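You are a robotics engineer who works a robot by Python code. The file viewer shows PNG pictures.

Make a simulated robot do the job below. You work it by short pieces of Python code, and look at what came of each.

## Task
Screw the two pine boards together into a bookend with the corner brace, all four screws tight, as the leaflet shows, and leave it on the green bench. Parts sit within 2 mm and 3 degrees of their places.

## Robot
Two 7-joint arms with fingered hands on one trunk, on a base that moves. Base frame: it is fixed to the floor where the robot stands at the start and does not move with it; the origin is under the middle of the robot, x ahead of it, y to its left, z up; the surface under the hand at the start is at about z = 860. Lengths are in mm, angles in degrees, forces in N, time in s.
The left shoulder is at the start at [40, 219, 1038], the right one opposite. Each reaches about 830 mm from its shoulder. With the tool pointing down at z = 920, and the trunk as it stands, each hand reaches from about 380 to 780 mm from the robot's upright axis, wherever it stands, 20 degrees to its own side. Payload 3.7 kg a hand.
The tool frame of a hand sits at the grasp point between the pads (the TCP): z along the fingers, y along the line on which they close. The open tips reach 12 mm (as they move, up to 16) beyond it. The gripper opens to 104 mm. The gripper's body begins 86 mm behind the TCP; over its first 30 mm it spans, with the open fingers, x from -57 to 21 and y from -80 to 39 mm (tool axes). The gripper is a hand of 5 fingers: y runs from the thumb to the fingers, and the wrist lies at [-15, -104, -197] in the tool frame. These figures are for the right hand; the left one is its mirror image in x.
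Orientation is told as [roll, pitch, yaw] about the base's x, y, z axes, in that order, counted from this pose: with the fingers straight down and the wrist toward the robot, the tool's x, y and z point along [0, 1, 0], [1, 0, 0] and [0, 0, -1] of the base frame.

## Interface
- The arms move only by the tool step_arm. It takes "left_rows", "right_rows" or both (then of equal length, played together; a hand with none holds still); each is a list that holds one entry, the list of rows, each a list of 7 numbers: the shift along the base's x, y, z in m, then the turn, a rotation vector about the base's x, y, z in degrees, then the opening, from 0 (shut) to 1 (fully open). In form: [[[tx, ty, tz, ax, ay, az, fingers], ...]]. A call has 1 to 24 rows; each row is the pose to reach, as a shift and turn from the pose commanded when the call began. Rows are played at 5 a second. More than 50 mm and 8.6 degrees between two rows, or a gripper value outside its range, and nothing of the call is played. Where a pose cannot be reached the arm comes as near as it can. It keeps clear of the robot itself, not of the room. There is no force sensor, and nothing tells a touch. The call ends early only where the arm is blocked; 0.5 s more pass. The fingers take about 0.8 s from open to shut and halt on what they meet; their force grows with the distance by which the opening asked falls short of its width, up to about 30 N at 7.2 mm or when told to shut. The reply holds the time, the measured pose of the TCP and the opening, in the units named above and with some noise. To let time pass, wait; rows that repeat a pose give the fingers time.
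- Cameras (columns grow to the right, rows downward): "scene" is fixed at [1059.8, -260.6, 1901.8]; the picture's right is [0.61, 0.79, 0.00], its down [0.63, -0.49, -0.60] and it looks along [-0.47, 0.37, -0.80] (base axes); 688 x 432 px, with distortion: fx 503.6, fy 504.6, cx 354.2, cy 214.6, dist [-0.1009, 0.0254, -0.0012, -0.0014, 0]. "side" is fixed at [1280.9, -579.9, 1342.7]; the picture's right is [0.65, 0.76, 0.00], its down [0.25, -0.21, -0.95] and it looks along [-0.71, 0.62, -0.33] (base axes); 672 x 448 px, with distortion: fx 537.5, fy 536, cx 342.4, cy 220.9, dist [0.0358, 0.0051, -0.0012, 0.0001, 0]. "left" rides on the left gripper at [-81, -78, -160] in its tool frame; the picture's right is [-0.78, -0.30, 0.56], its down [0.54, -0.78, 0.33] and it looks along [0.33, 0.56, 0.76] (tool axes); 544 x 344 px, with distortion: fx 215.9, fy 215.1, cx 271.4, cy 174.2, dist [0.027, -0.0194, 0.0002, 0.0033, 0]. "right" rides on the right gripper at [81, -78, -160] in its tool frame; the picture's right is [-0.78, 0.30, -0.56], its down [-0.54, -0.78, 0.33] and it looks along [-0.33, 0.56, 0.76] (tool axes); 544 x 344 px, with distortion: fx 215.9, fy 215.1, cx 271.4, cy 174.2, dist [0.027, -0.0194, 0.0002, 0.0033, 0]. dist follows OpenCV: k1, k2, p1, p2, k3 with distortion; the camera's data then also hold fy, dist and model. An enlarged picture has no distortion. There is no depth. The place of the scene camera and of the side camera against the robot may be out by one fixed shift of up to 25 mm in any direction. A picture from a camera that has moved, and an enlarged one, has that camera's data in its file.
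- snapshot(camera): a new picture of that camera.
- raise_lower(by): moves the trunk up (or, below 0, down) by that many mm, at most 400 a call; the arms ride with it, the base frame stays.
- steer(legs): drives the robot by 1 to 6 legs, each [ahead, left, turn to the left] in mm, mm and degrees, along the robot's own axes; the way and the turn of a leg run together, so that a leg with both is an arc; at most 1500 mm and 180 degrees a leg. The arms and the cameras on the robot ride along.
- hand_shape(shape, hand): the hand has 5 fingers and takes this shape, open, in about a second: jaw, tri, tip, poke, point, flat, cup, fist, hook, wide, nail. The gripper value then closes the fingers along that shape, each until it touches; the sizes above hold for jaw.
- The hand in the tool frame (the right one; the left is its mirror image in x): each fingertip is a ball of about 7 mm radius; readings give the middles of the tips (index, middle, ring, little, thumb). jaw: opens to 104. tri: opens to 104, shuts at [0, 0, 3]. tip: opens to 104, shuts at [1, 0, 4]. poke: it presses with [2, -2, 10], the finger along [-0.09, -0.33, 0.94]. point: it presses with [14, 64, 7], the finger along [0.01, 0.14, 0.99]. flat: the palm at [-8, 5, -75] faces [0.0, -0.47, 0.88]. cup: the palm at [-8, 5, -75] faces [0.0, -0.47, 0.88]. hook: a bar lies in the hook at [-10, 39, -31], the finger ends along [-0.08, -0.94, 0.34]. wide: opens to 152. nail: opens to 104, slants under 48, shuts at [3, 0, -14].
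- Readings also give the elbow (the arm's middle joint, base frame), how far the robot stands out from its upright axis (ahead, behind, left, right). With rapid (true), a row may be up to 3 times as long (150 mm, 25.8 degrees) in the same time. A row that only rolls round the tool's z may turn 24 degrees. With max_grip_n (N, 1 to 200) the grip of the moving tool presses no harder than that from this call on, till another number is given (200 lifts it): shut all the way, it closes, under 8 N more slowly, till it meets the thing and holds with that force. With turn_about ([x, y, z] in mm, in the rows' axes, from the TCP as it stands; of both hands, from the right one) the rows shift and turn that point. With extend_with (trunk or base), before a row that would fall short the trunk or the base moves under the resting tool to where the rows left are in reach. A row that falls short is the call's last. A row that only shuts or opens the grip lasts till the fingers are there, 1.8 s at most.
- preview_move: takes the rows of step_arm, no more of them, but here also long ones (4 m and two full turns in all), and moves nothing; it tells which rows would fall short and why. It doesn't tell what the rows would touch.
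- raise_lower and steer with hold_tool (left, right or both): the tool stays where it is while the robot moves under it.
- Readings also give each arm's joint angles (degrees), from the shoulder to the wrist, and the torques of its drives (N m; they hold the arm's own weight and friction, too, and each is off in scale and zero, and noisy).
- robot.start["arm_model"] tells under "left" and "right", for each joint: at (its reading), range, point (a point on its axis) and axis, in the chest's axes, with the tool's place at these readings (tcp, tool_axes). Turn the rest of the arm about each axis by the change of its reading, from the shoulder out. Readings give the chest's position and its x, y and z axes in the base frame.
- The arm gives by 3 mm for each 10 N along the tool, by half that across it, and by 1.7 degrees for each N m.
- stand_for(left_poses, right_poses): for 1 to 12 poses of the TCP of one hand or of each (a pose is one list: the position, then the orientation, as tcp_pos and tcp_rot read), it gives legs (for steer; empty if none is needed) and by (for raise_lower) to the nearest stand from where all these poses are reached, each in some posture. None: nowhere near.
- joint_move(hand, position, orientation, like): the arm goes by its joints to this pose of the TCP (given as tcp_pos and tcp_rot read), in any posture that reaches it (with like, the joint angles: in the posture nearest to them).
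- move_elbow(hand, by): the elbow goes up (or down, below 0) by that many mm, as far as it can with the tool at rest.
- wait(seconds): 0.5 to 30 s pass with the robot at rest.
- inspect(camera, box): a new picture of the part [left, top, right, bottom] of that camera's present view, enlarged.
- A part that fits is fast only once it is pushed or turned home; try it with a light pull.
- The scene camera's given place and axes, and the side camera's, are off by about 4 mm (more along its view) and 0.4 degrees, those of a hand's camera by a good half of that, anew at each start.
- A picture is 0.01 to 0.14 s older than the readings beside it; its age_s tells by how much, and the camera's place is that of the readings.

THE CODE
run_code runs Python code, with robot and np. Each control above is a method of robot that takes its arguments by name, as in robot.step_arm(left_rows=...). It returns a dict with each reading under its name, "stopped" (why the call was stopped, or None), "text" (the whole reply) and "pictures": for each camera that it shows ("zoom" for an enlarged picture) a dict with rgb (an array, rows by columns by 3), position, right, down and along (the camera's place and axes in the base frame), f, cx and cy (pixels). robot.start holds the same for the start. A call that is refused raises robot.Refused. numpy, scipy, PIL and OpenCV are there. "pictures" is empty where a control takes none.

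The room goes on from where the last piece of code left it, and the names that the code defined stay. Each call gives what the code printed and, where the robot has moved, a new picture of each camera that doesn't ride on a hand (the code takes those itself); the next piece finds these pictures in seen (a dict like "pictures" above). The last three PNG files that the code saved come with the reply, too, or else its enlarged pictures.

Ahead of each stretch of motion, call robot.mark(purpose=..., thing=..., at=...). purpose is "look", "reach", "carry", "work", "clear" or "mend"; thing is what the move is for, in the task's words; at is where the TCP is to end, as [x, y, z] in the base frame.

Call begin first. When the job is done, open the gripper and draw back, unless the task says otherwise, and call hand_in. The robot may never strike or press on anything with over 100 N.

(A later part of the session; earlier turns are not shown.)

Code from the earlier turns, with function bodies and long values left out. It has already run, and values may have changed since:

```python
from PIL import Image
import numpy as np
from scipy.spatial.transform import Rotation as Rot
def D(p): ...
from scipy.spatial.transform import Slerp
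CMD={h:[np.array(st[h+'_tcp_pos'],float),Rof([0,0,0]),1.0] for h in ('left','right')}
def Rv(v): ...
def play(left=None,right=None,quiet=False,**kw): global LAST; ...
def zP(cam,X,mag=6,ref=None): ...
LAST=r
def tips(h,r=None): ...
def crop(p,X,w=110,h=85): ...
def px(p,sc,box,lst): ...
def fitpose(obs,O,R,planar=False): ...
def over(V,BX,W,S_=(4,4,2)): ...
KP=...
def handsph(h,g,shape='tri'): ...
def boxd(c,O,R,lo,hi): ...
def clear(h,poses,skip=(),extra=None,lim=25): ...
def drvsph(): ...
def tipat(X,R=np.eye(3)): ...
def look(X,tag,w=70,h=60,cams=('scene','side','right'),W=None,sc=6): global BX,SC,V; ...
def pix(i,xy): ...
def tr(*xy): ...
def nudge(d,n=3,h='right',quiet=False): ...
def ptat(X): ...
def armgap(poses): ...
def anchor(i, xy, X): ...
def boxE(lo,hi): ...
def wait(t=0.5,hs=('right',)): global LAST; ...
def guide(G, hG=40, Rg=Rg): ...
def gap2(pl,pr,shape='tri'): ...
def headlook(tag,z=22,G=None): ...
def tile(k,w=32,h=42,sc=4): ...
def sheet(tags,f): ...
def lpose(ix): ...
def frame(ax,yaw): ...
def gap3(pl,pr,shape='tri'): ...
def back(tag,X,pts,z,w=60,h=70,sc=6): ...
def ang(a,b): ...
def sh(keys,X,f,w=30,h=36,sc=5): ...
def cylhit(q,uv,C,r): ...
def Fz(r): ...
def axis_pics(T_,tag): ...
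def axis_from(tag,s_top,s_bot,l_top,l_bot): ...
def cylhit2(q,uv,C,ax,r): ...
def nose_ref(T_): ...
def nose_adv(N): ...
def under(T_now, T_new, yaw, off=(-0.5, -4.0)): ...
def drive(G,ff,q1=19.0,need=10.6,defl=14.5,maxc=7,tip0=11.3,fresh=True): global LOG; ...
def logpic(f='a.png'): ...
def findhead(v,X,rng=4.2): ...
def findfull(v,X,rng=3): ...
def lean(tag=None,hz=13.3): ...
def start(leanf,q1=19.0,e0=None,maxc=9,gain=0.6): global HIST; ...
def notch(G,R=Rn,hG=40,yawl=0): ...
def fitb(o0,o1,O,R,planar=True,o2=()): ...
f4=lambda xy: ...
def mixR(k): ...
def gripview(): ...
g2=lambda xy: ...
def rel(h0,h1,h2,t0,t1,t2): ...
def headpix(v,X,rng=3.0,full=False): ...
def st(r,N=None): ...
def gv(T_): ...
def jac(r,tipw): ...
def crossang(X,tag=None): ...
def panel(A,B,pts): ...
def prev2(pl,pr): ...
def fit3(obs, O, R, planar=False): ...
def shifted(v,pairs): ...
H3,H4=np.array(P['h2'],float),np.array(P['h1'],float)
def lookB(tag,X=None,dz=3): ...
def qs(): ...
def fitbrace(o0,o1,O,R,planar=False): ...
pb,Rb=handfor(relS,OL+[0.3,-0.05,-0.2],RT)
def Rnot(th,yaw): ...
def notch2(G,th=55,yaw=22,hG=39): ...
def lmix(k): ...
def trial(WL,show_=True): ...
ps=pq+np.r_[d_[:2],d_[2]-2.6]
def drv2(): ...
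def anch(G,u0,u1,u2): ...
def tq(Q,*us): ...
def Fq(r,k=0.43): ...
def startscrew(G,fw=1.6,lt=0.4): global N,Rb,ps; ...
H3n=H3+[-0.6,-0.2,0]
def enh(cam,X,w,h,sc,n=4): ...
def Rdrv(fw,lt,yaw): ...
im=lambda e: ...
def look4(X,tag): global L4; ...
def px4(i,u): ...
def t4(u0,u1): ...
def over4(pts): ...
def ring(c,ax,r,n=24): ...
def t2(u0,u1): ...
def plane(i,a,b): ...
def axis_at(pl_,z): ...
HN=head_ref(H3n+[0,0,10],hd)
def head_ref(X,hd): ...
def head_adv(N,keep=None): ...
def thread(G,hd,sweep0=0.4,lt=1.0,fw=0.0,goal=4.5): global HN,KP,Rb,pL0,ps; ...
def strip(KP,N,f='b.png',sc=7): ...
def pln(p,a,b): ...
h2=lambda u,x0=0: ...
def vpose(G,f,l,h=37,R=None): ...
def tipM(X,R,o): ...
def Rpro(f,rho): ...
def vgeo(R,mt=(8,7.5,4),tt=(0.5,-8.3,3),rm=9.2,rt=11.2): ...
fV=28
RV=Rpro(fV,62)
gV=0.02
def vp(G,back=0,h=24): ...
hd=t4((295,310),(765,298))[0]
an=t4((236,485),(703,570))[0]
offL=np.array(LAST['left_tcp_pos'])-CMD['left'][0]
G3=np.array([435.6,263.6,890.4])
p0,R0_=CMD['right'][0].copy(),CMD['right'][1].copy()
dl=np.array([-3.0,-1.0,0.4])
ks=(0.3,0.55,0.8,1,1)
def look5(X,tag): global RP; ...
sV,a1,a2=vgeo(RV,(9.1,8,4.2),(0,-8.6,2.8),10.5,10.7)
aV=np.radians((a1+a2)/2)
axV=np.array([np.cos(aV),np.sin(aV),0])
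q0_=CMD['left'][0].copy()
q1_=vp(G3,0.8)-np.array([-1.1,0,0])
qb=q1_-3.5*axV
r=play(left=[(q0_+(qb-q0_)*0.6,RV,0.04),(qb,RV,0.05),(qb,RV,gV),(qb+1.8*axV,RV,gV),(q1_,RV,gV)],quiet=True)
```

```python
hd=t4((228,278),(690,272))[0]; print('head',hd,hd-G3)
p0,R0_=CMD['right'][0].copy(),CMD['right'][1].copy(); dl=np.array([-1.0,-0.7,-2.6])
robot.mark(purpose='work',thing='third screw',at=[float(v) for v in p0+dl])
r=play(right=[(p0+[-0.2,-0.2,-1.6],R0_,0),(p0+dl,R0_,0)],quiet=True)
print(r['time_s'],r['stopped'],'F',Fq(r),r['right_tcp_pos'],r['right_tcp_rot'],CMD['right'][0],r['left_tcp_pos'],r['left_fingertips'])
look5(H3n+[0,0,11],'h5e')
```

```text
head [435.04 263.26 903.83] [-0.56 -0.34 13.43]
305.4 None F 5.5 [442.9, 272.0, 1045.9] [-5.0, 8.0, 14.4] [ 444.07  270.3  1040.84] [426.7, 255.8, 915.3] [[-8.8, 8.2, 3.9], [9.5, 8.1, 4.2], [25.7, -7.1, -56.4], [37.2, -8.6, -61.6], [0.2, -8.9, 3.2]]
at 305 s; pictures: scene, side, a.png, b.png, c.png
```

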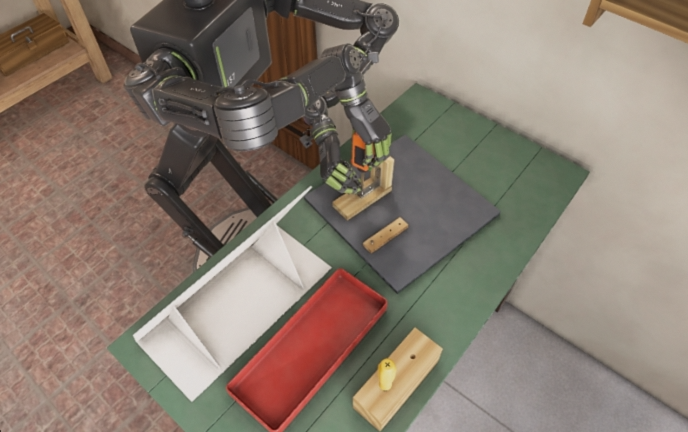

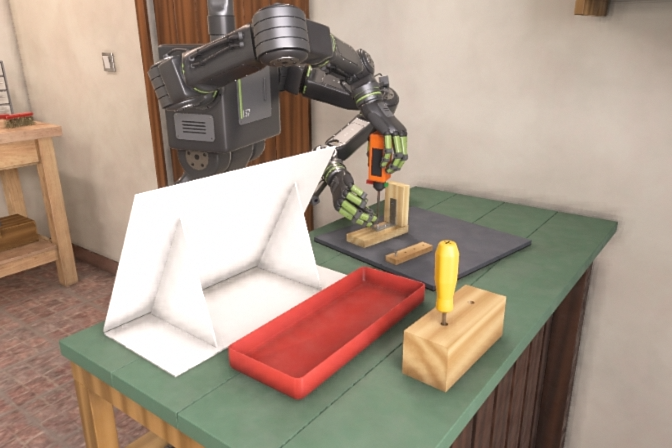

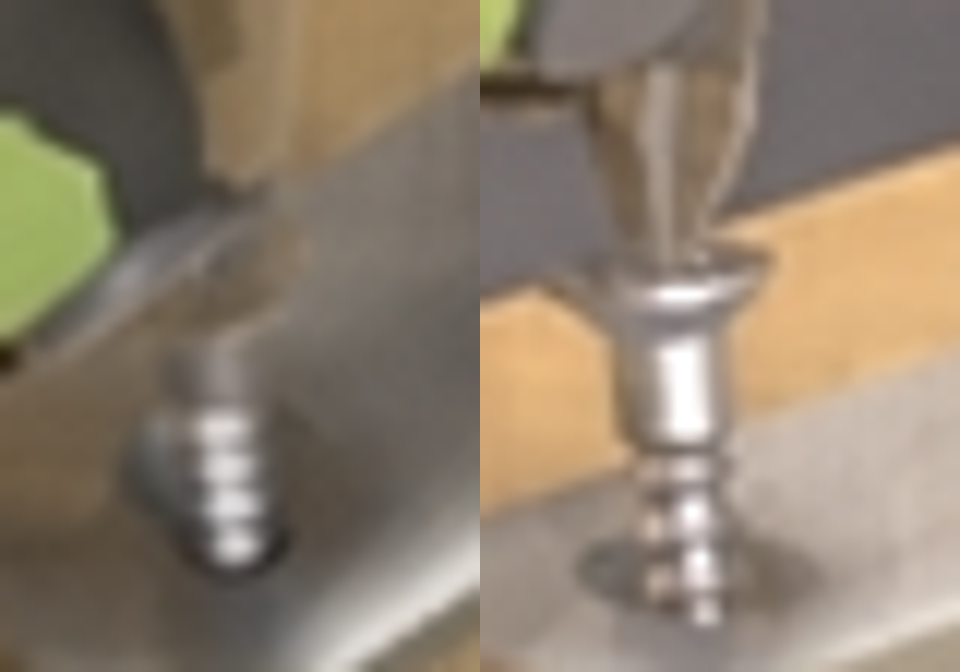

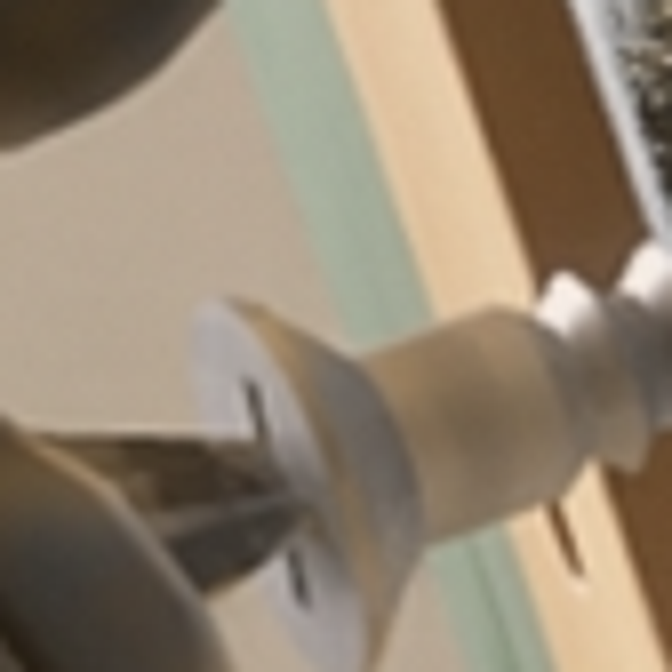

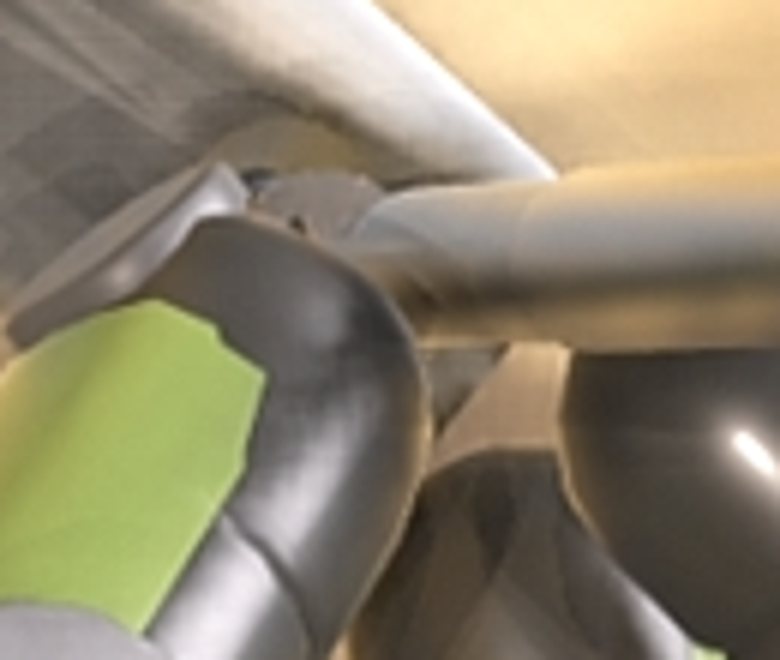

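```python
q0_=CMD['left'][0].copy(); dL=np.array([1.5,2.3,0])
robot.mark(purpose='work',thing='third screw',at=[float(v) for v in q0_+dL])
r=play(left=[(q0_+dL*k,RV,gV) for k in (0.5,1)],quiet=True)
print(r['time_s'],r['stopped'],'F',Fq(r),r['right_tcp_pos'],r['right_tcp_rot'],CMD['right'][0],r['left_tcp_pos'],r['left_fingertips'])
look5(H3n+[0,0,11],'h5f')
```

```text
306.0 None F 5.8 [443.3, 272.0, 1045.8] [-5.2, 8.1, 14.4] [ 444.07  270.3  1040.84] [428.4, 256.9, 914.4] [[-8.8, 8.2, 3.9], [9.5, 8.1, 4.2], [25.7, -7.1, -56.4], [37.2, -8.6, -61.6], [0.2, -8.9, 3.2]]
at 306 s; pictures: scene, side, a.png, b.png, c.png
```

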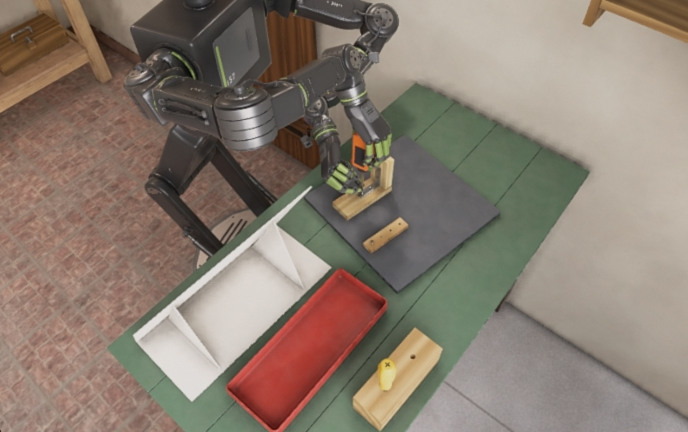

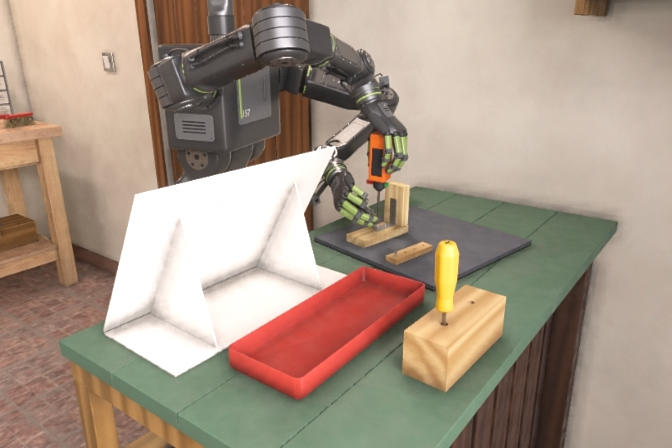

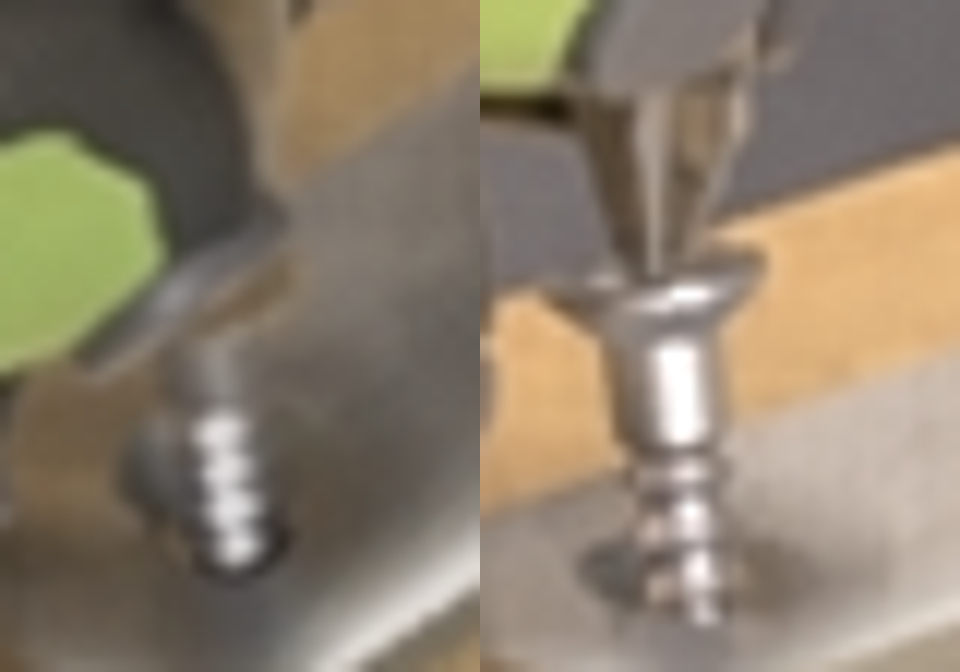

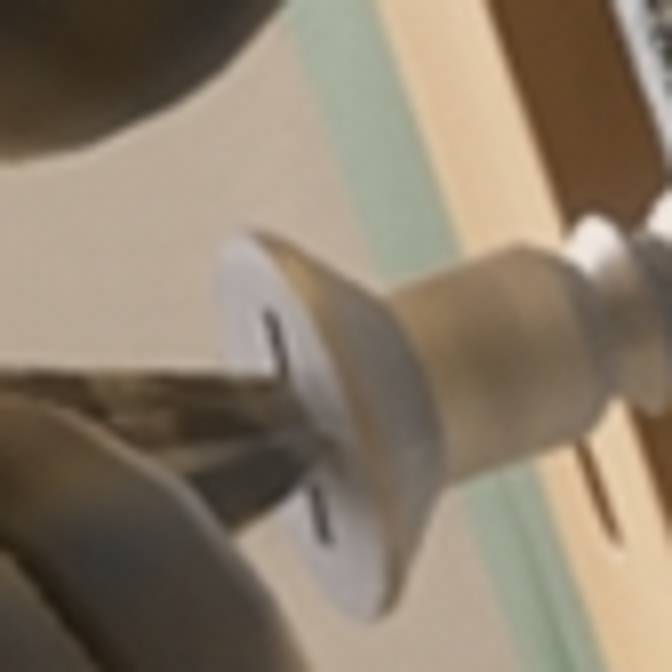

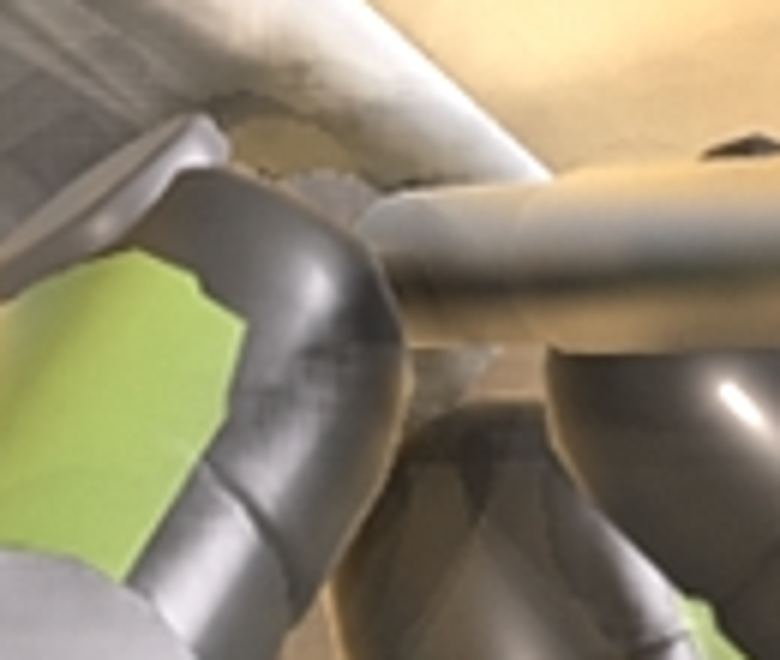

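```python
fwV=np.array([np.cos(np.radians(fV)),np.sin(np.radians(fV)),0])
RV2=Rv(-17*fwV)@RV
MT,TT=(9.4,8.1,4.2),(0.2,-8.9,3.2)
sV,a1,a2=vgeo(RV2,MT,TT,9.3,9.3); aV=np.radians((a1+a2)/2); axV=np.array([np.cos(aV),np.sin(aV),0]); print(sV,a1,a2,RV2@MT,RV2@TT,RV2@[-8.8,8.2,3.9])
G3=np.array([435.45,263.4,890.4])
def vp(G,back=0,h=27): return np.array(G)+[0.25,-0.25,h]-sV-back*axV
q1_=vp(G3,0.5)-np.array([-0.4,-0.5,0]); q0_=CMD['left'][0].copy(); print(q0_,q1_)
Rm_=Slerp([0,1],Rot.from_matrix([RV,RV2]))
rowsL=[(q0_+(q1_-q0_)*0.4-1.8*axV,Rm_(0.3).as_matrix(),gV),(q0_+(q1_-q0_)*0.8-2.2*axV,Rm_(0.7).as_matrix(),gV),(q1_-1.8*axV,RV2,gV),(q1_-0.7*axV,RV2,gV),(q1_,RV2,gV)]
clear('left',rowsL,lim=25); clear('left',[(vp(G3+H4-H3),RV2,gV)],lim=25)
robot.mark(purpose='work',thing='third screw',at=[float(v) for v in q1_])
r=play(left=rowsL,quiet=True)
print(r['time_s'],r['stopped'],'F',Fq(r),r['right_tcp_pos'],r['right_tcp_rot'],CMD['right'][0],r['left_tcp_pos'],r['left_fingertips'])
print(tips('left')[[1,4]])
look5(H3n+[0,0,11],'h5g')
```

```text
[8.03 7.71 0.  ] 101.86709786306703 -5.151196059776278 [ 9.94 -1.39  8.42] [-1.24  8.54 -3.87] [ 4.39 -9.73 -6.78]
[428.8  258.16 914.4 ] [427.74 255.57 917.4 ]
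clearance left {'long': (9.5, 0, [-8.0, 8.04, 4.0]), 'brace': (7.1, 0, [-8.0, 8.04, 4.0]), 'table': (17.9, 4, [-81.0, -78.0, -160.0])}
clearance left {'table': (14.8, 0, [-81.0, -78.0, -160.0]), 'short': (13.4, 0, [-0.0, -18.04, -22.0]), 'long': (13.3, 0, [-8.0, 8.04, 4.0]), 'brace': (10.1, 0, [-8.0, 8.04, 4.0]), 'brace2': (14.0, 0, [-0.0, -9.04, 2.0])}
307.2 None F 5.4 [443.3, 272.0, 1045.9] [-5.2, 8.1, 14.4] [ 444.07  270.3  1040.84] [426.9, 256.9, 916.7] [[-8.8, 8.2, 3.9], [9.4, 9.0, 3.7], [25.7, -7.1, -56.4], [37.2, -8.6, -61.6], [0.2, -8.9, 3.2]]
[[436.81 254.58 925.62]
 [425.7  265.44 912.82]]
at 310 s; pictures: scene, side, a.png, b.png, c.png
```

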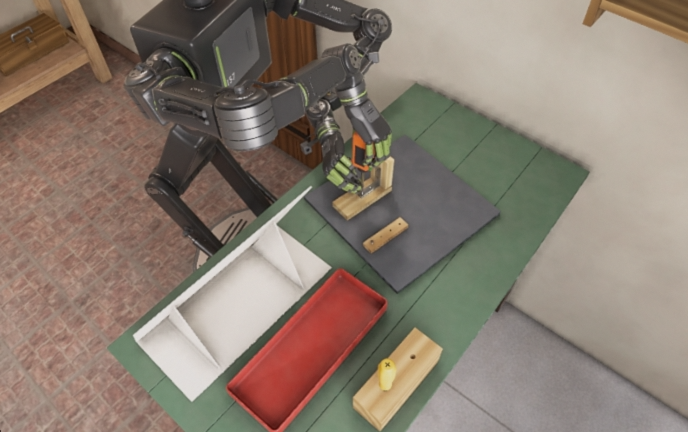

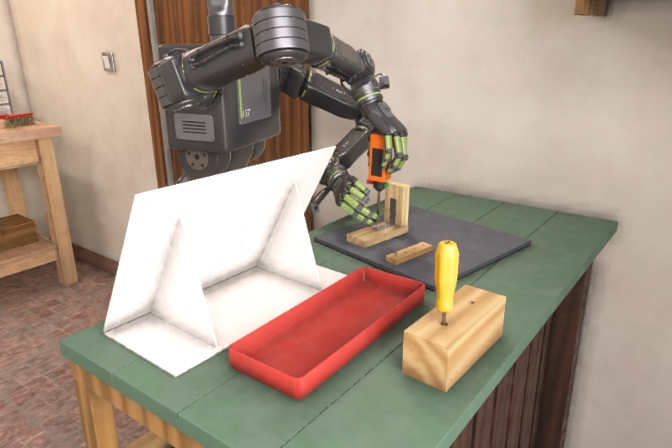

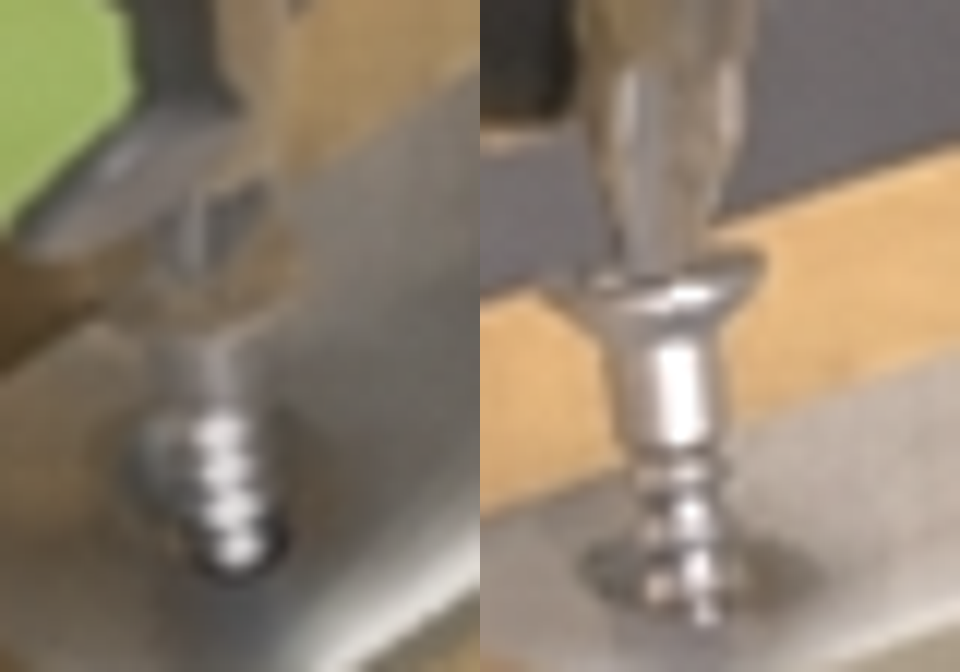

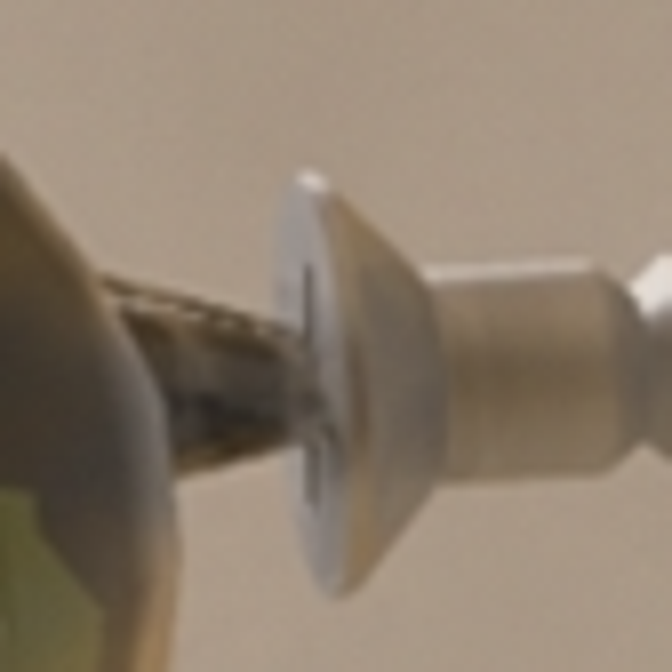

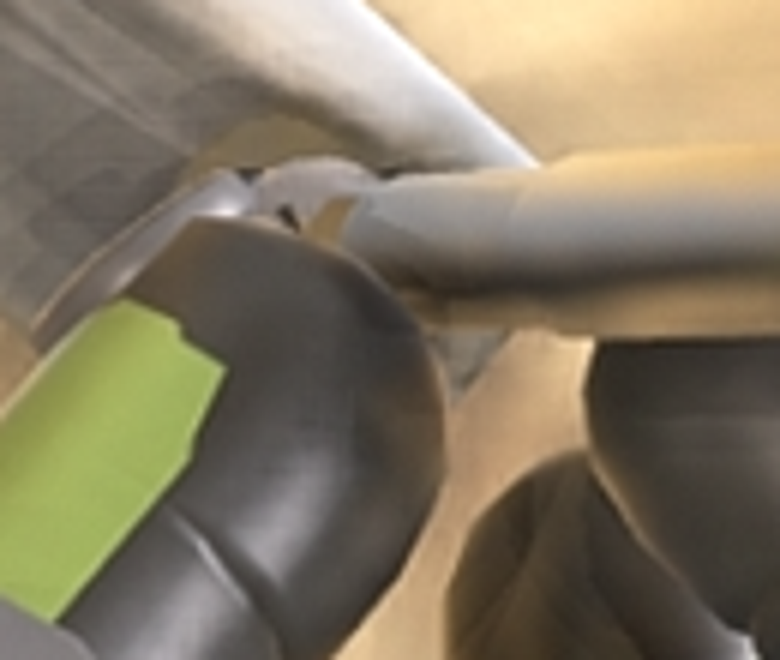

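```python
q0_=CMD['left'][0].copy(); dL=np.array([1.7,1.1,0])
robot.mark(purpose='work',thing='third screw',at=[float(v) for v in q0_+dL])
r=play(left=[(q0_+dL*k,RV2,gV) for k in (0.4,0.75,1)],quiet=True)
print(r['time_s'],r['stopped'],'F',Fq(r),r['right_tcp_pos'],r['right_tcp_rot'],CMD['right'][0],r['left_tcp_pos'],r['left_fingertips'])
print(tips('left')[[1,4]])
look5(H3n+[0,0,11],'h5h')
```

```text
311.4 None F 5.8 [443.3, 272.2, 1045.9] [-5.1, 8.1, 14.4] [ 444.07  270.3  1040.84] [426.7, 257.2, 917.3] [[-8.8, 8.2, 3.9], [9.4, 9.0, 3.7], [25.3, -6.4, -55.0], [35.9, -8.7, -61.4], [0.6, -9.7, 3.0]]
[[436.62 254.9  926.21]
 [425.05 266.54 913.62]]
at 314 s; pictures: scene, side, a.png, b.png, c.png
```

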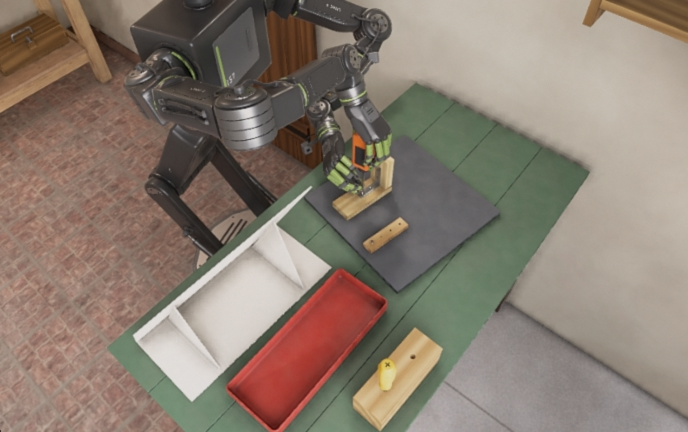

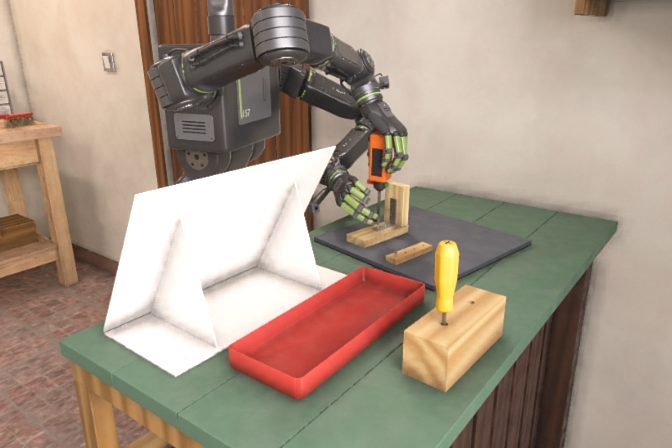

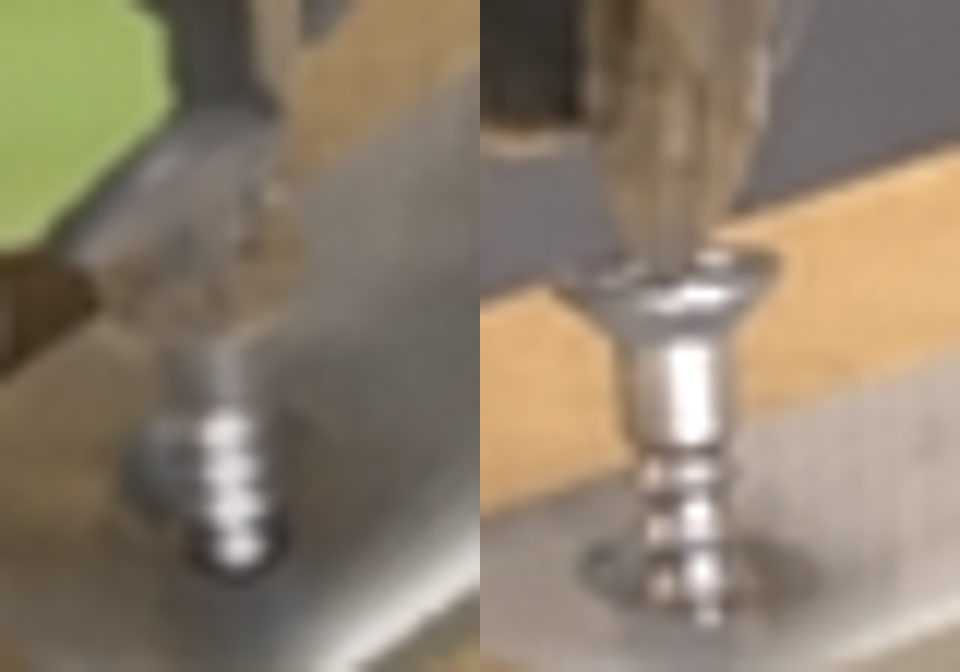

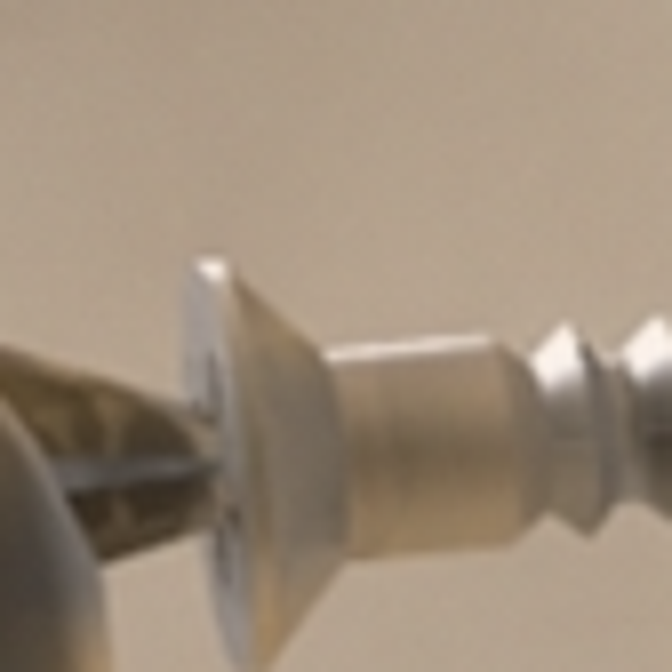

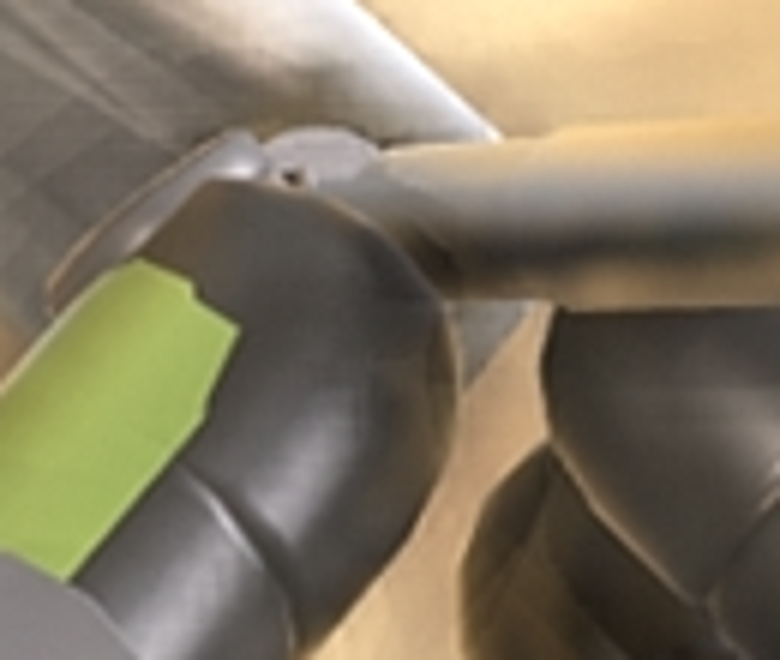

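```python
q0_=CMD['left'][0].copy(); dL=np.array([1.9,0.6,0])
robot.mark(purpose='work',thing='third screw',at=[float(v) for v in q0_+dL])
r=play(left=[(q0_+dL*k,RV2,gV) for k in (0.4,0.75,1)],quiet=True)
print(r['time_s'],r['stopped'],'F',Fq(r),r['right_tcp_pos'],r['right_tcp_rot'],CMD['right'][0],r['left_tcp_pos'],CMD['left'][0],r['left_fingertips'])
print(tips('left')[[1,4]])
look5(H3n+[0,0,11],'h5i')
```

```text
315.3 None F 6.8 [444.0, 271.2, 1045.0] [-4.9, 7.8, 14.4] [ 444.07  270.3  1040.84] [429.2, 257.4, 917.4] [431.34 257.27 917.4 ] [[-8.8, 8.2, 3.9], [9.4, 9.0, 3.7], [25.3, -6.4, -55.0], [35.9, -8.7, -61.4], [0.6, -9.7, 3.0]]
[[439.12 255.13 926.32]
 [427.54 266.73 913.71]]
at 318 s; pictures: scene, side, a.png, b.png, c.png
```

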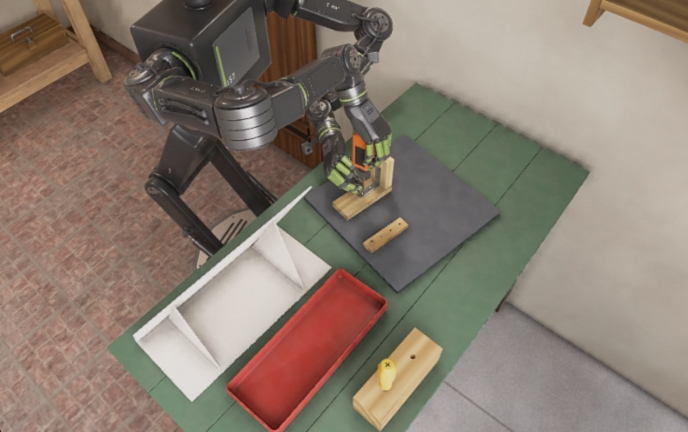

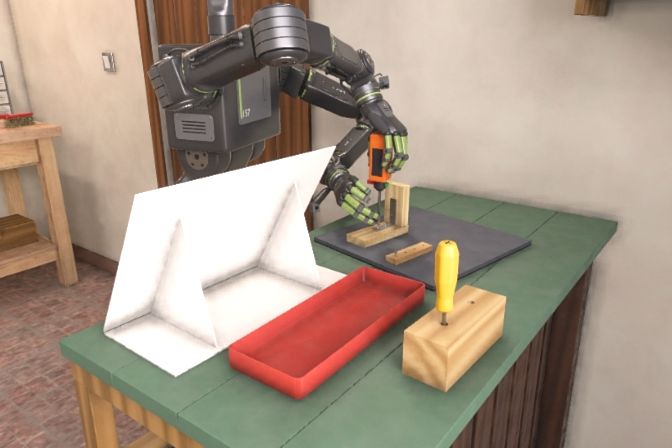

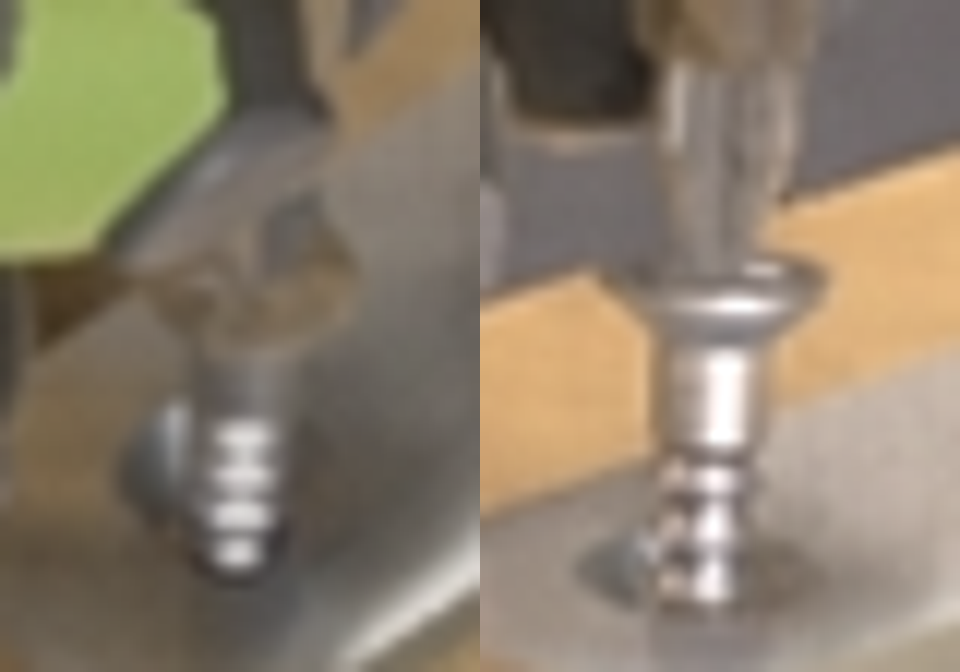

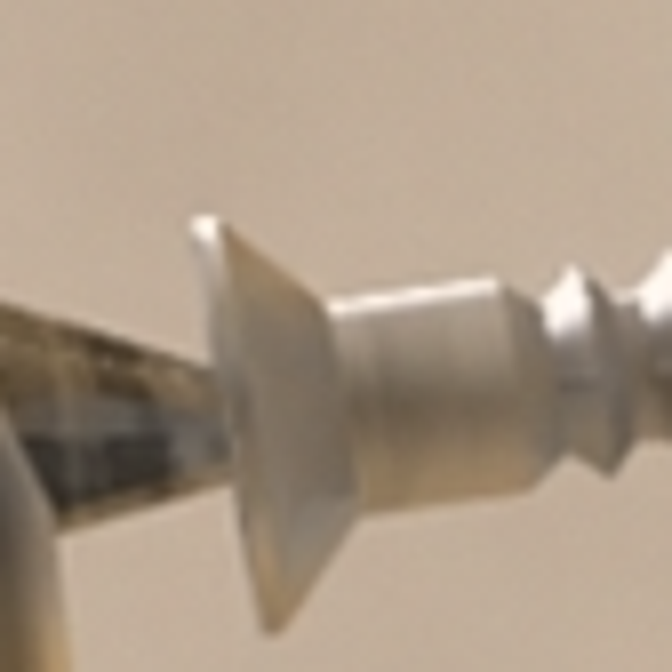

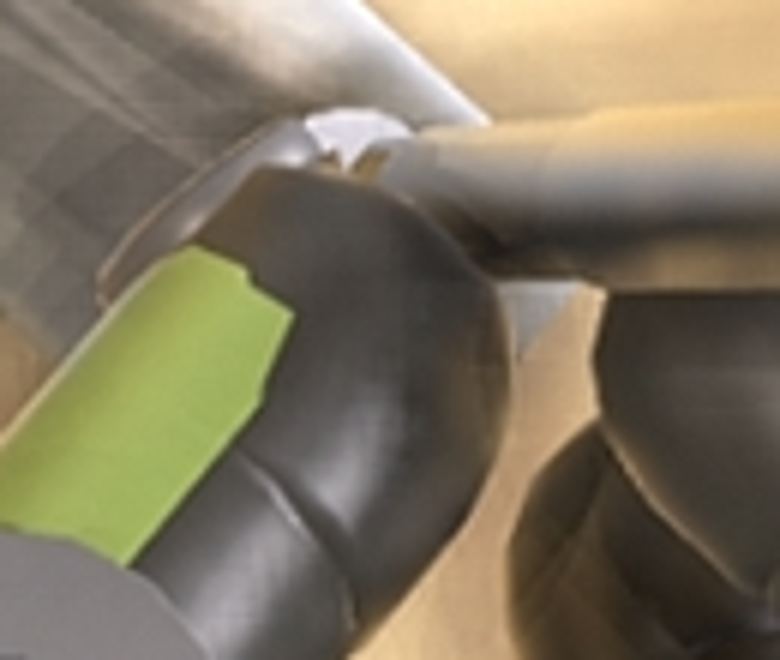

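```python
q0_=CMD['left'][0].copy(); dL=np.array([0.2,-1.7,0])
p0,R0_=CMD['right'][0].copy(),CMD['right'][1].copy(); dl=np.array([0,-0.8,0])
robot.mark(purpose='work',thing='third screw',at=[float(v) for v in q0_+dL])
r=play(left=[(q0_+dL*k,RV2,gV) for k in (0.5,1)],right=[(p0+dl*k,R0_,0) for k in (0.5,1)],quiet=True)
print(r['time_s'],r['stopped'],'F',Fq(r),r['right_tcp_pos'],r['right_tcp_rot'],CMD['right'][0],r['left_tcp_pos'],CMD['left'][0],r['left_fingertips'])
look5(H3n+[0,0,11],'h5j')
```

```text
319.0 None F 5.7 [441.9, 270.0, 1045.2] [-5.0, 7.6, 14.4] [ 444.07  269.5  1040.84] [429.7, 257.3, 918.2] [431.54 255.57 917.4 ] [[-8.8, 8.2, 3.9], [9.2, 8.6, 4.9], [25.3, -6.4, -55.0], [35.9, -8.7, -61.4], [0.7, -9.6, 2.7]]
at 321 s; pictures: scene, side, a.png, b.png, c.png
```

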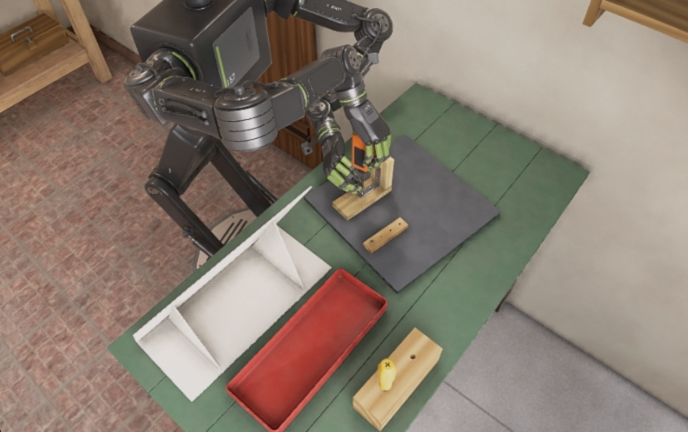

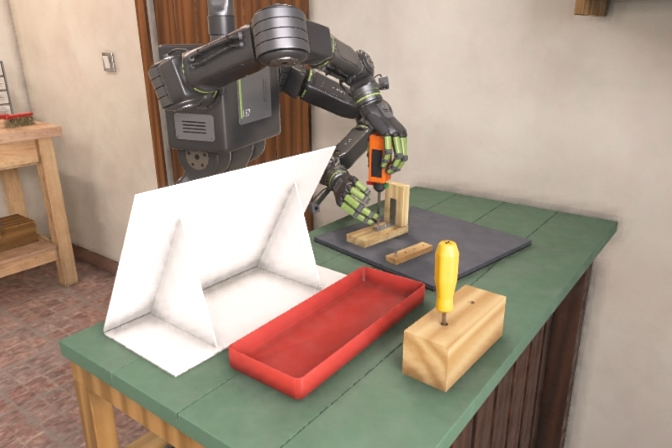

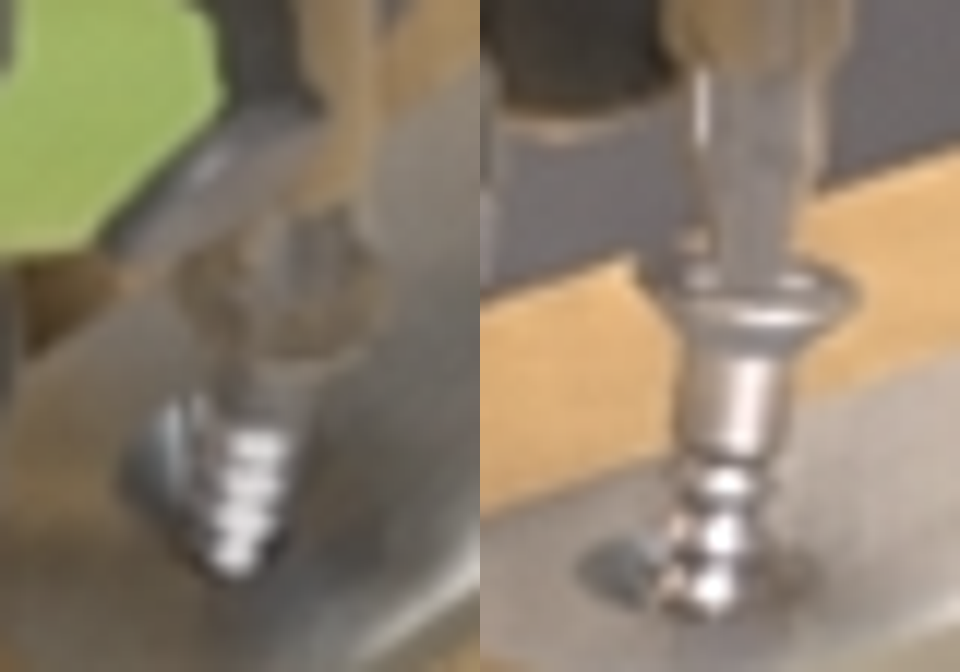

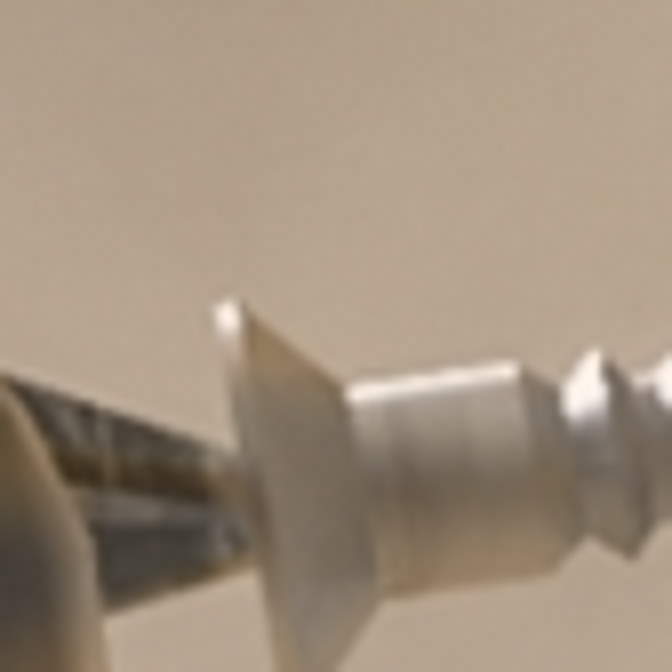

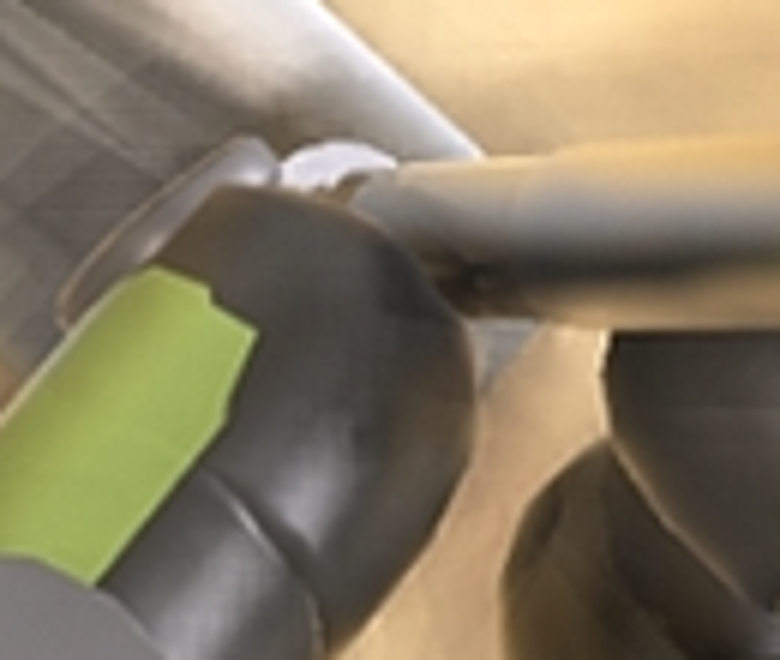

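```python
q0_=CMD['left'][0].copy(); dL=np.array([0.0,-1.2,0])
p0,R0_=CMD['right'][0].copy(),CMD['right'][1].copy(); dl=np.array([-0.3,3.2,0])
robot.mark(purpose='work',thing='third screw',at=[float(v) for v in p0+dl])
r=play(left=[(q0_+dL*k,RV2,gV) for k in (0.5,1)],right=[(p0+dl*k,R0_,0) for k in (0.5,1)],quiet=True)
print(r['time_s'],r['stopped'],'F',Fq(r),r['right_tcp_pos'],r['right_tcp_rot'],CMD['right'][0],r['left_tcp_pos'],CMD['left'][0],r['left_fingertips'])
look5(H3n+[0,0,11],'h5k')
```

```text
321.4 None F 0.5 [443.0, 273.1, 1043.2] [-5.4, 7.9, 14.5] [ 443.77  272.7  1040.84] [429.3, 256.0, 916.3] [431.54 254.37 917.4 ] [[-8.8, 8.2, 3.9], [7.2, 9.1, 4.0], [25.3, -6.4, -55.0], [35.9, -8.7, -61.4], [-0.3, -8.3, 2.8]]
at 321 s; pictures: scene, side, a.png, b.png, c.png
```

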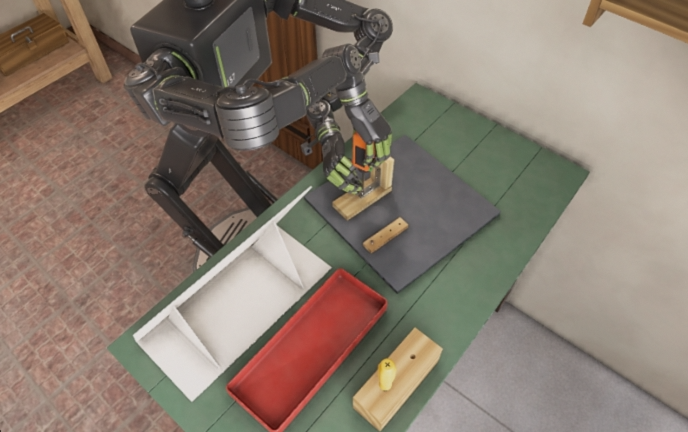

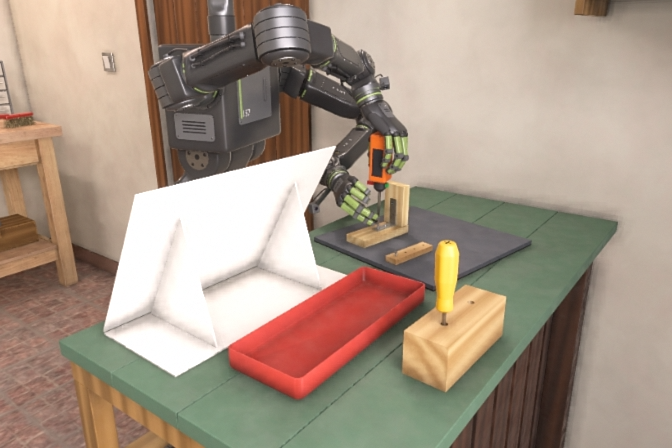

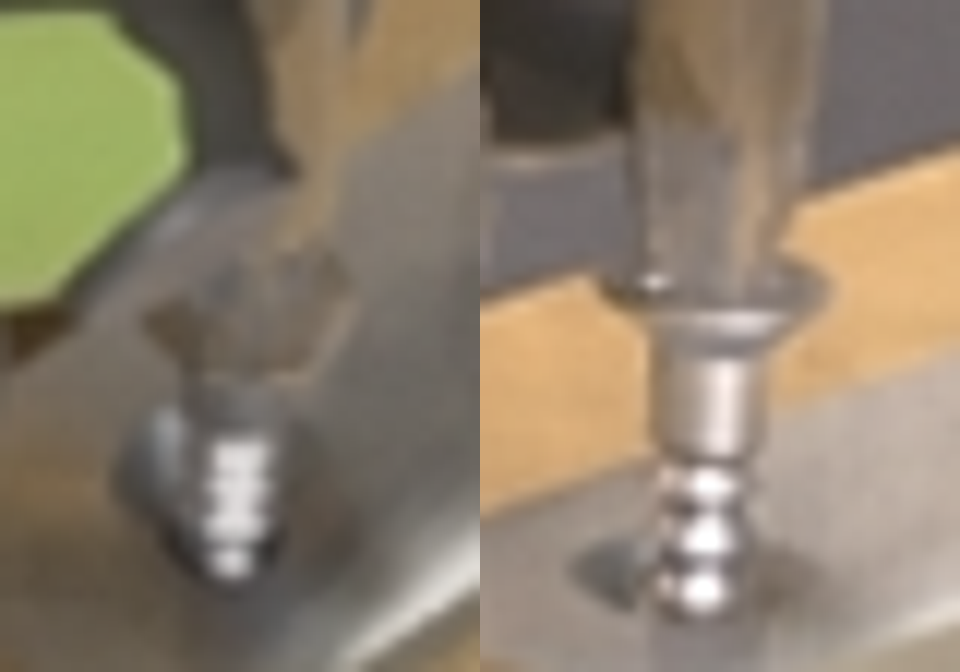

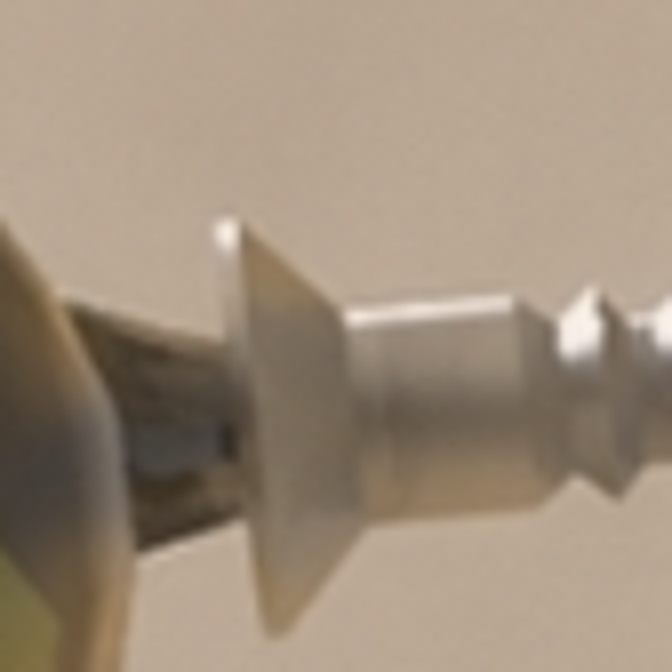

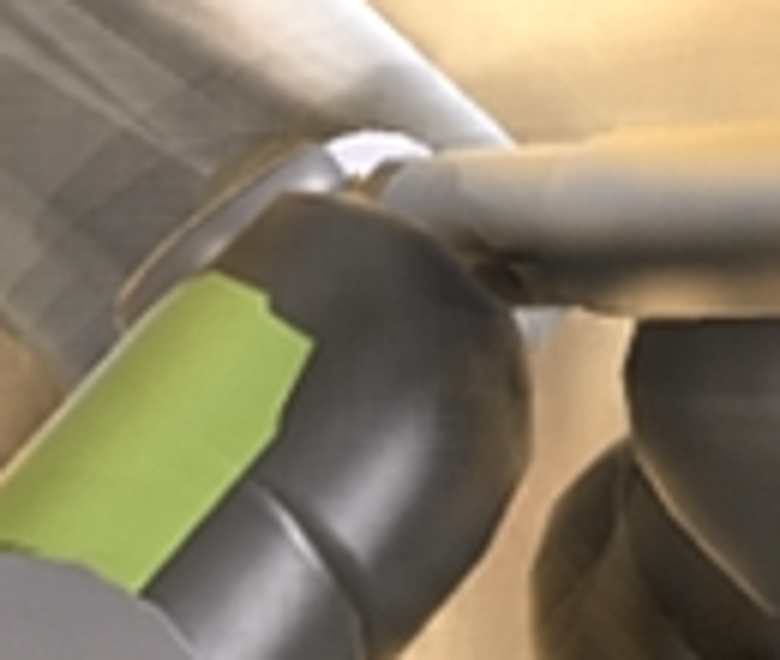

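```python
hd=t4((248,305),(715,290))[0]; print(hd-G3)
def thread(G,hd,ln,dL,zmax=12.0,goal=4.5):
    global HN,KP,ps,Rb,pL0
    HN=head_ref(G+[0,0,10],hd); KP=[]
    ps,Rb=CMD['right'][0].copy(),CMD['right'][1].copy(); pL0,RL0=CMD['left'][0].copy(),CMD['left'][1].copy()
    ln=np.array(ln,float); dL=np.array(dL,float)
    Rr=lambda z,k=1:(ps+k*ln+[0,0,-z],Rb,0); Ll=lambda s:(pL0+s*dL,RL0,gV)
    r=play(right=[Rr(3.5,0.45),Rr(zmax-3.3,0.8),Rr(zmax-0.7),Rr(zmax)],left=[Ll(0.6),Ll(1),Ll(1),Ll(1)],quiet=True)
    z=zmax; ok=False; adv=0
    for k in range(3):
        du,dz,sc=head_adv(HN,KP); print(r['time_s'],'F',Fq(r),'du,dz,score',du,dz,sc,'z',z,r['right_tcp_pos'],r['right_tcp_rot'],r['left_tcp_pos'])
        if sc>0.72 and abs(du)<1.2:
            if dz>1.0:
                ok=True; adv=dz
                if dz>=goal-2: break
                z+=0.8
            elif k<2: z+=1.5
            else: break
            r=play(right=[Rr(z,0.9 if ok else 1)],quiet=True)
        else: break
    zz=adv+1.0 if ok else 0.3
    r=play(right=[Rr((z+zz)/2-1,0.6),Rr(zz,0.3)],quiet=True)
    print(r['time_s'],'F',Fq(r),head_adv(HN,KP),ok)
    return ok
robot.mark(purpose='work',thing='third screw',at=[float(v) for v in CMD['right'][0]+[0,0,-5]])
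ok=thread(H3n,hd,(-2.8,0.8,0),(-1.0,-0.5,0))
look5(H3n+[0,0,8],'h5l'); strip(KP,HN)
```

```text
[ 0.82 -0.2  13.14]
322.6 F 24.3 du,dz,score 1.68 0.48 0.75 z 12.0 [441.8, 277.3, 1042.8] [-5.5, 7.1, 14.3] [429.1, 253.2, 917.4]
323.7 F 7.0 (1.42, 0.14, 0.71) False
at 327 s; pictures: scene, side, a.png, c.png, b.png
```

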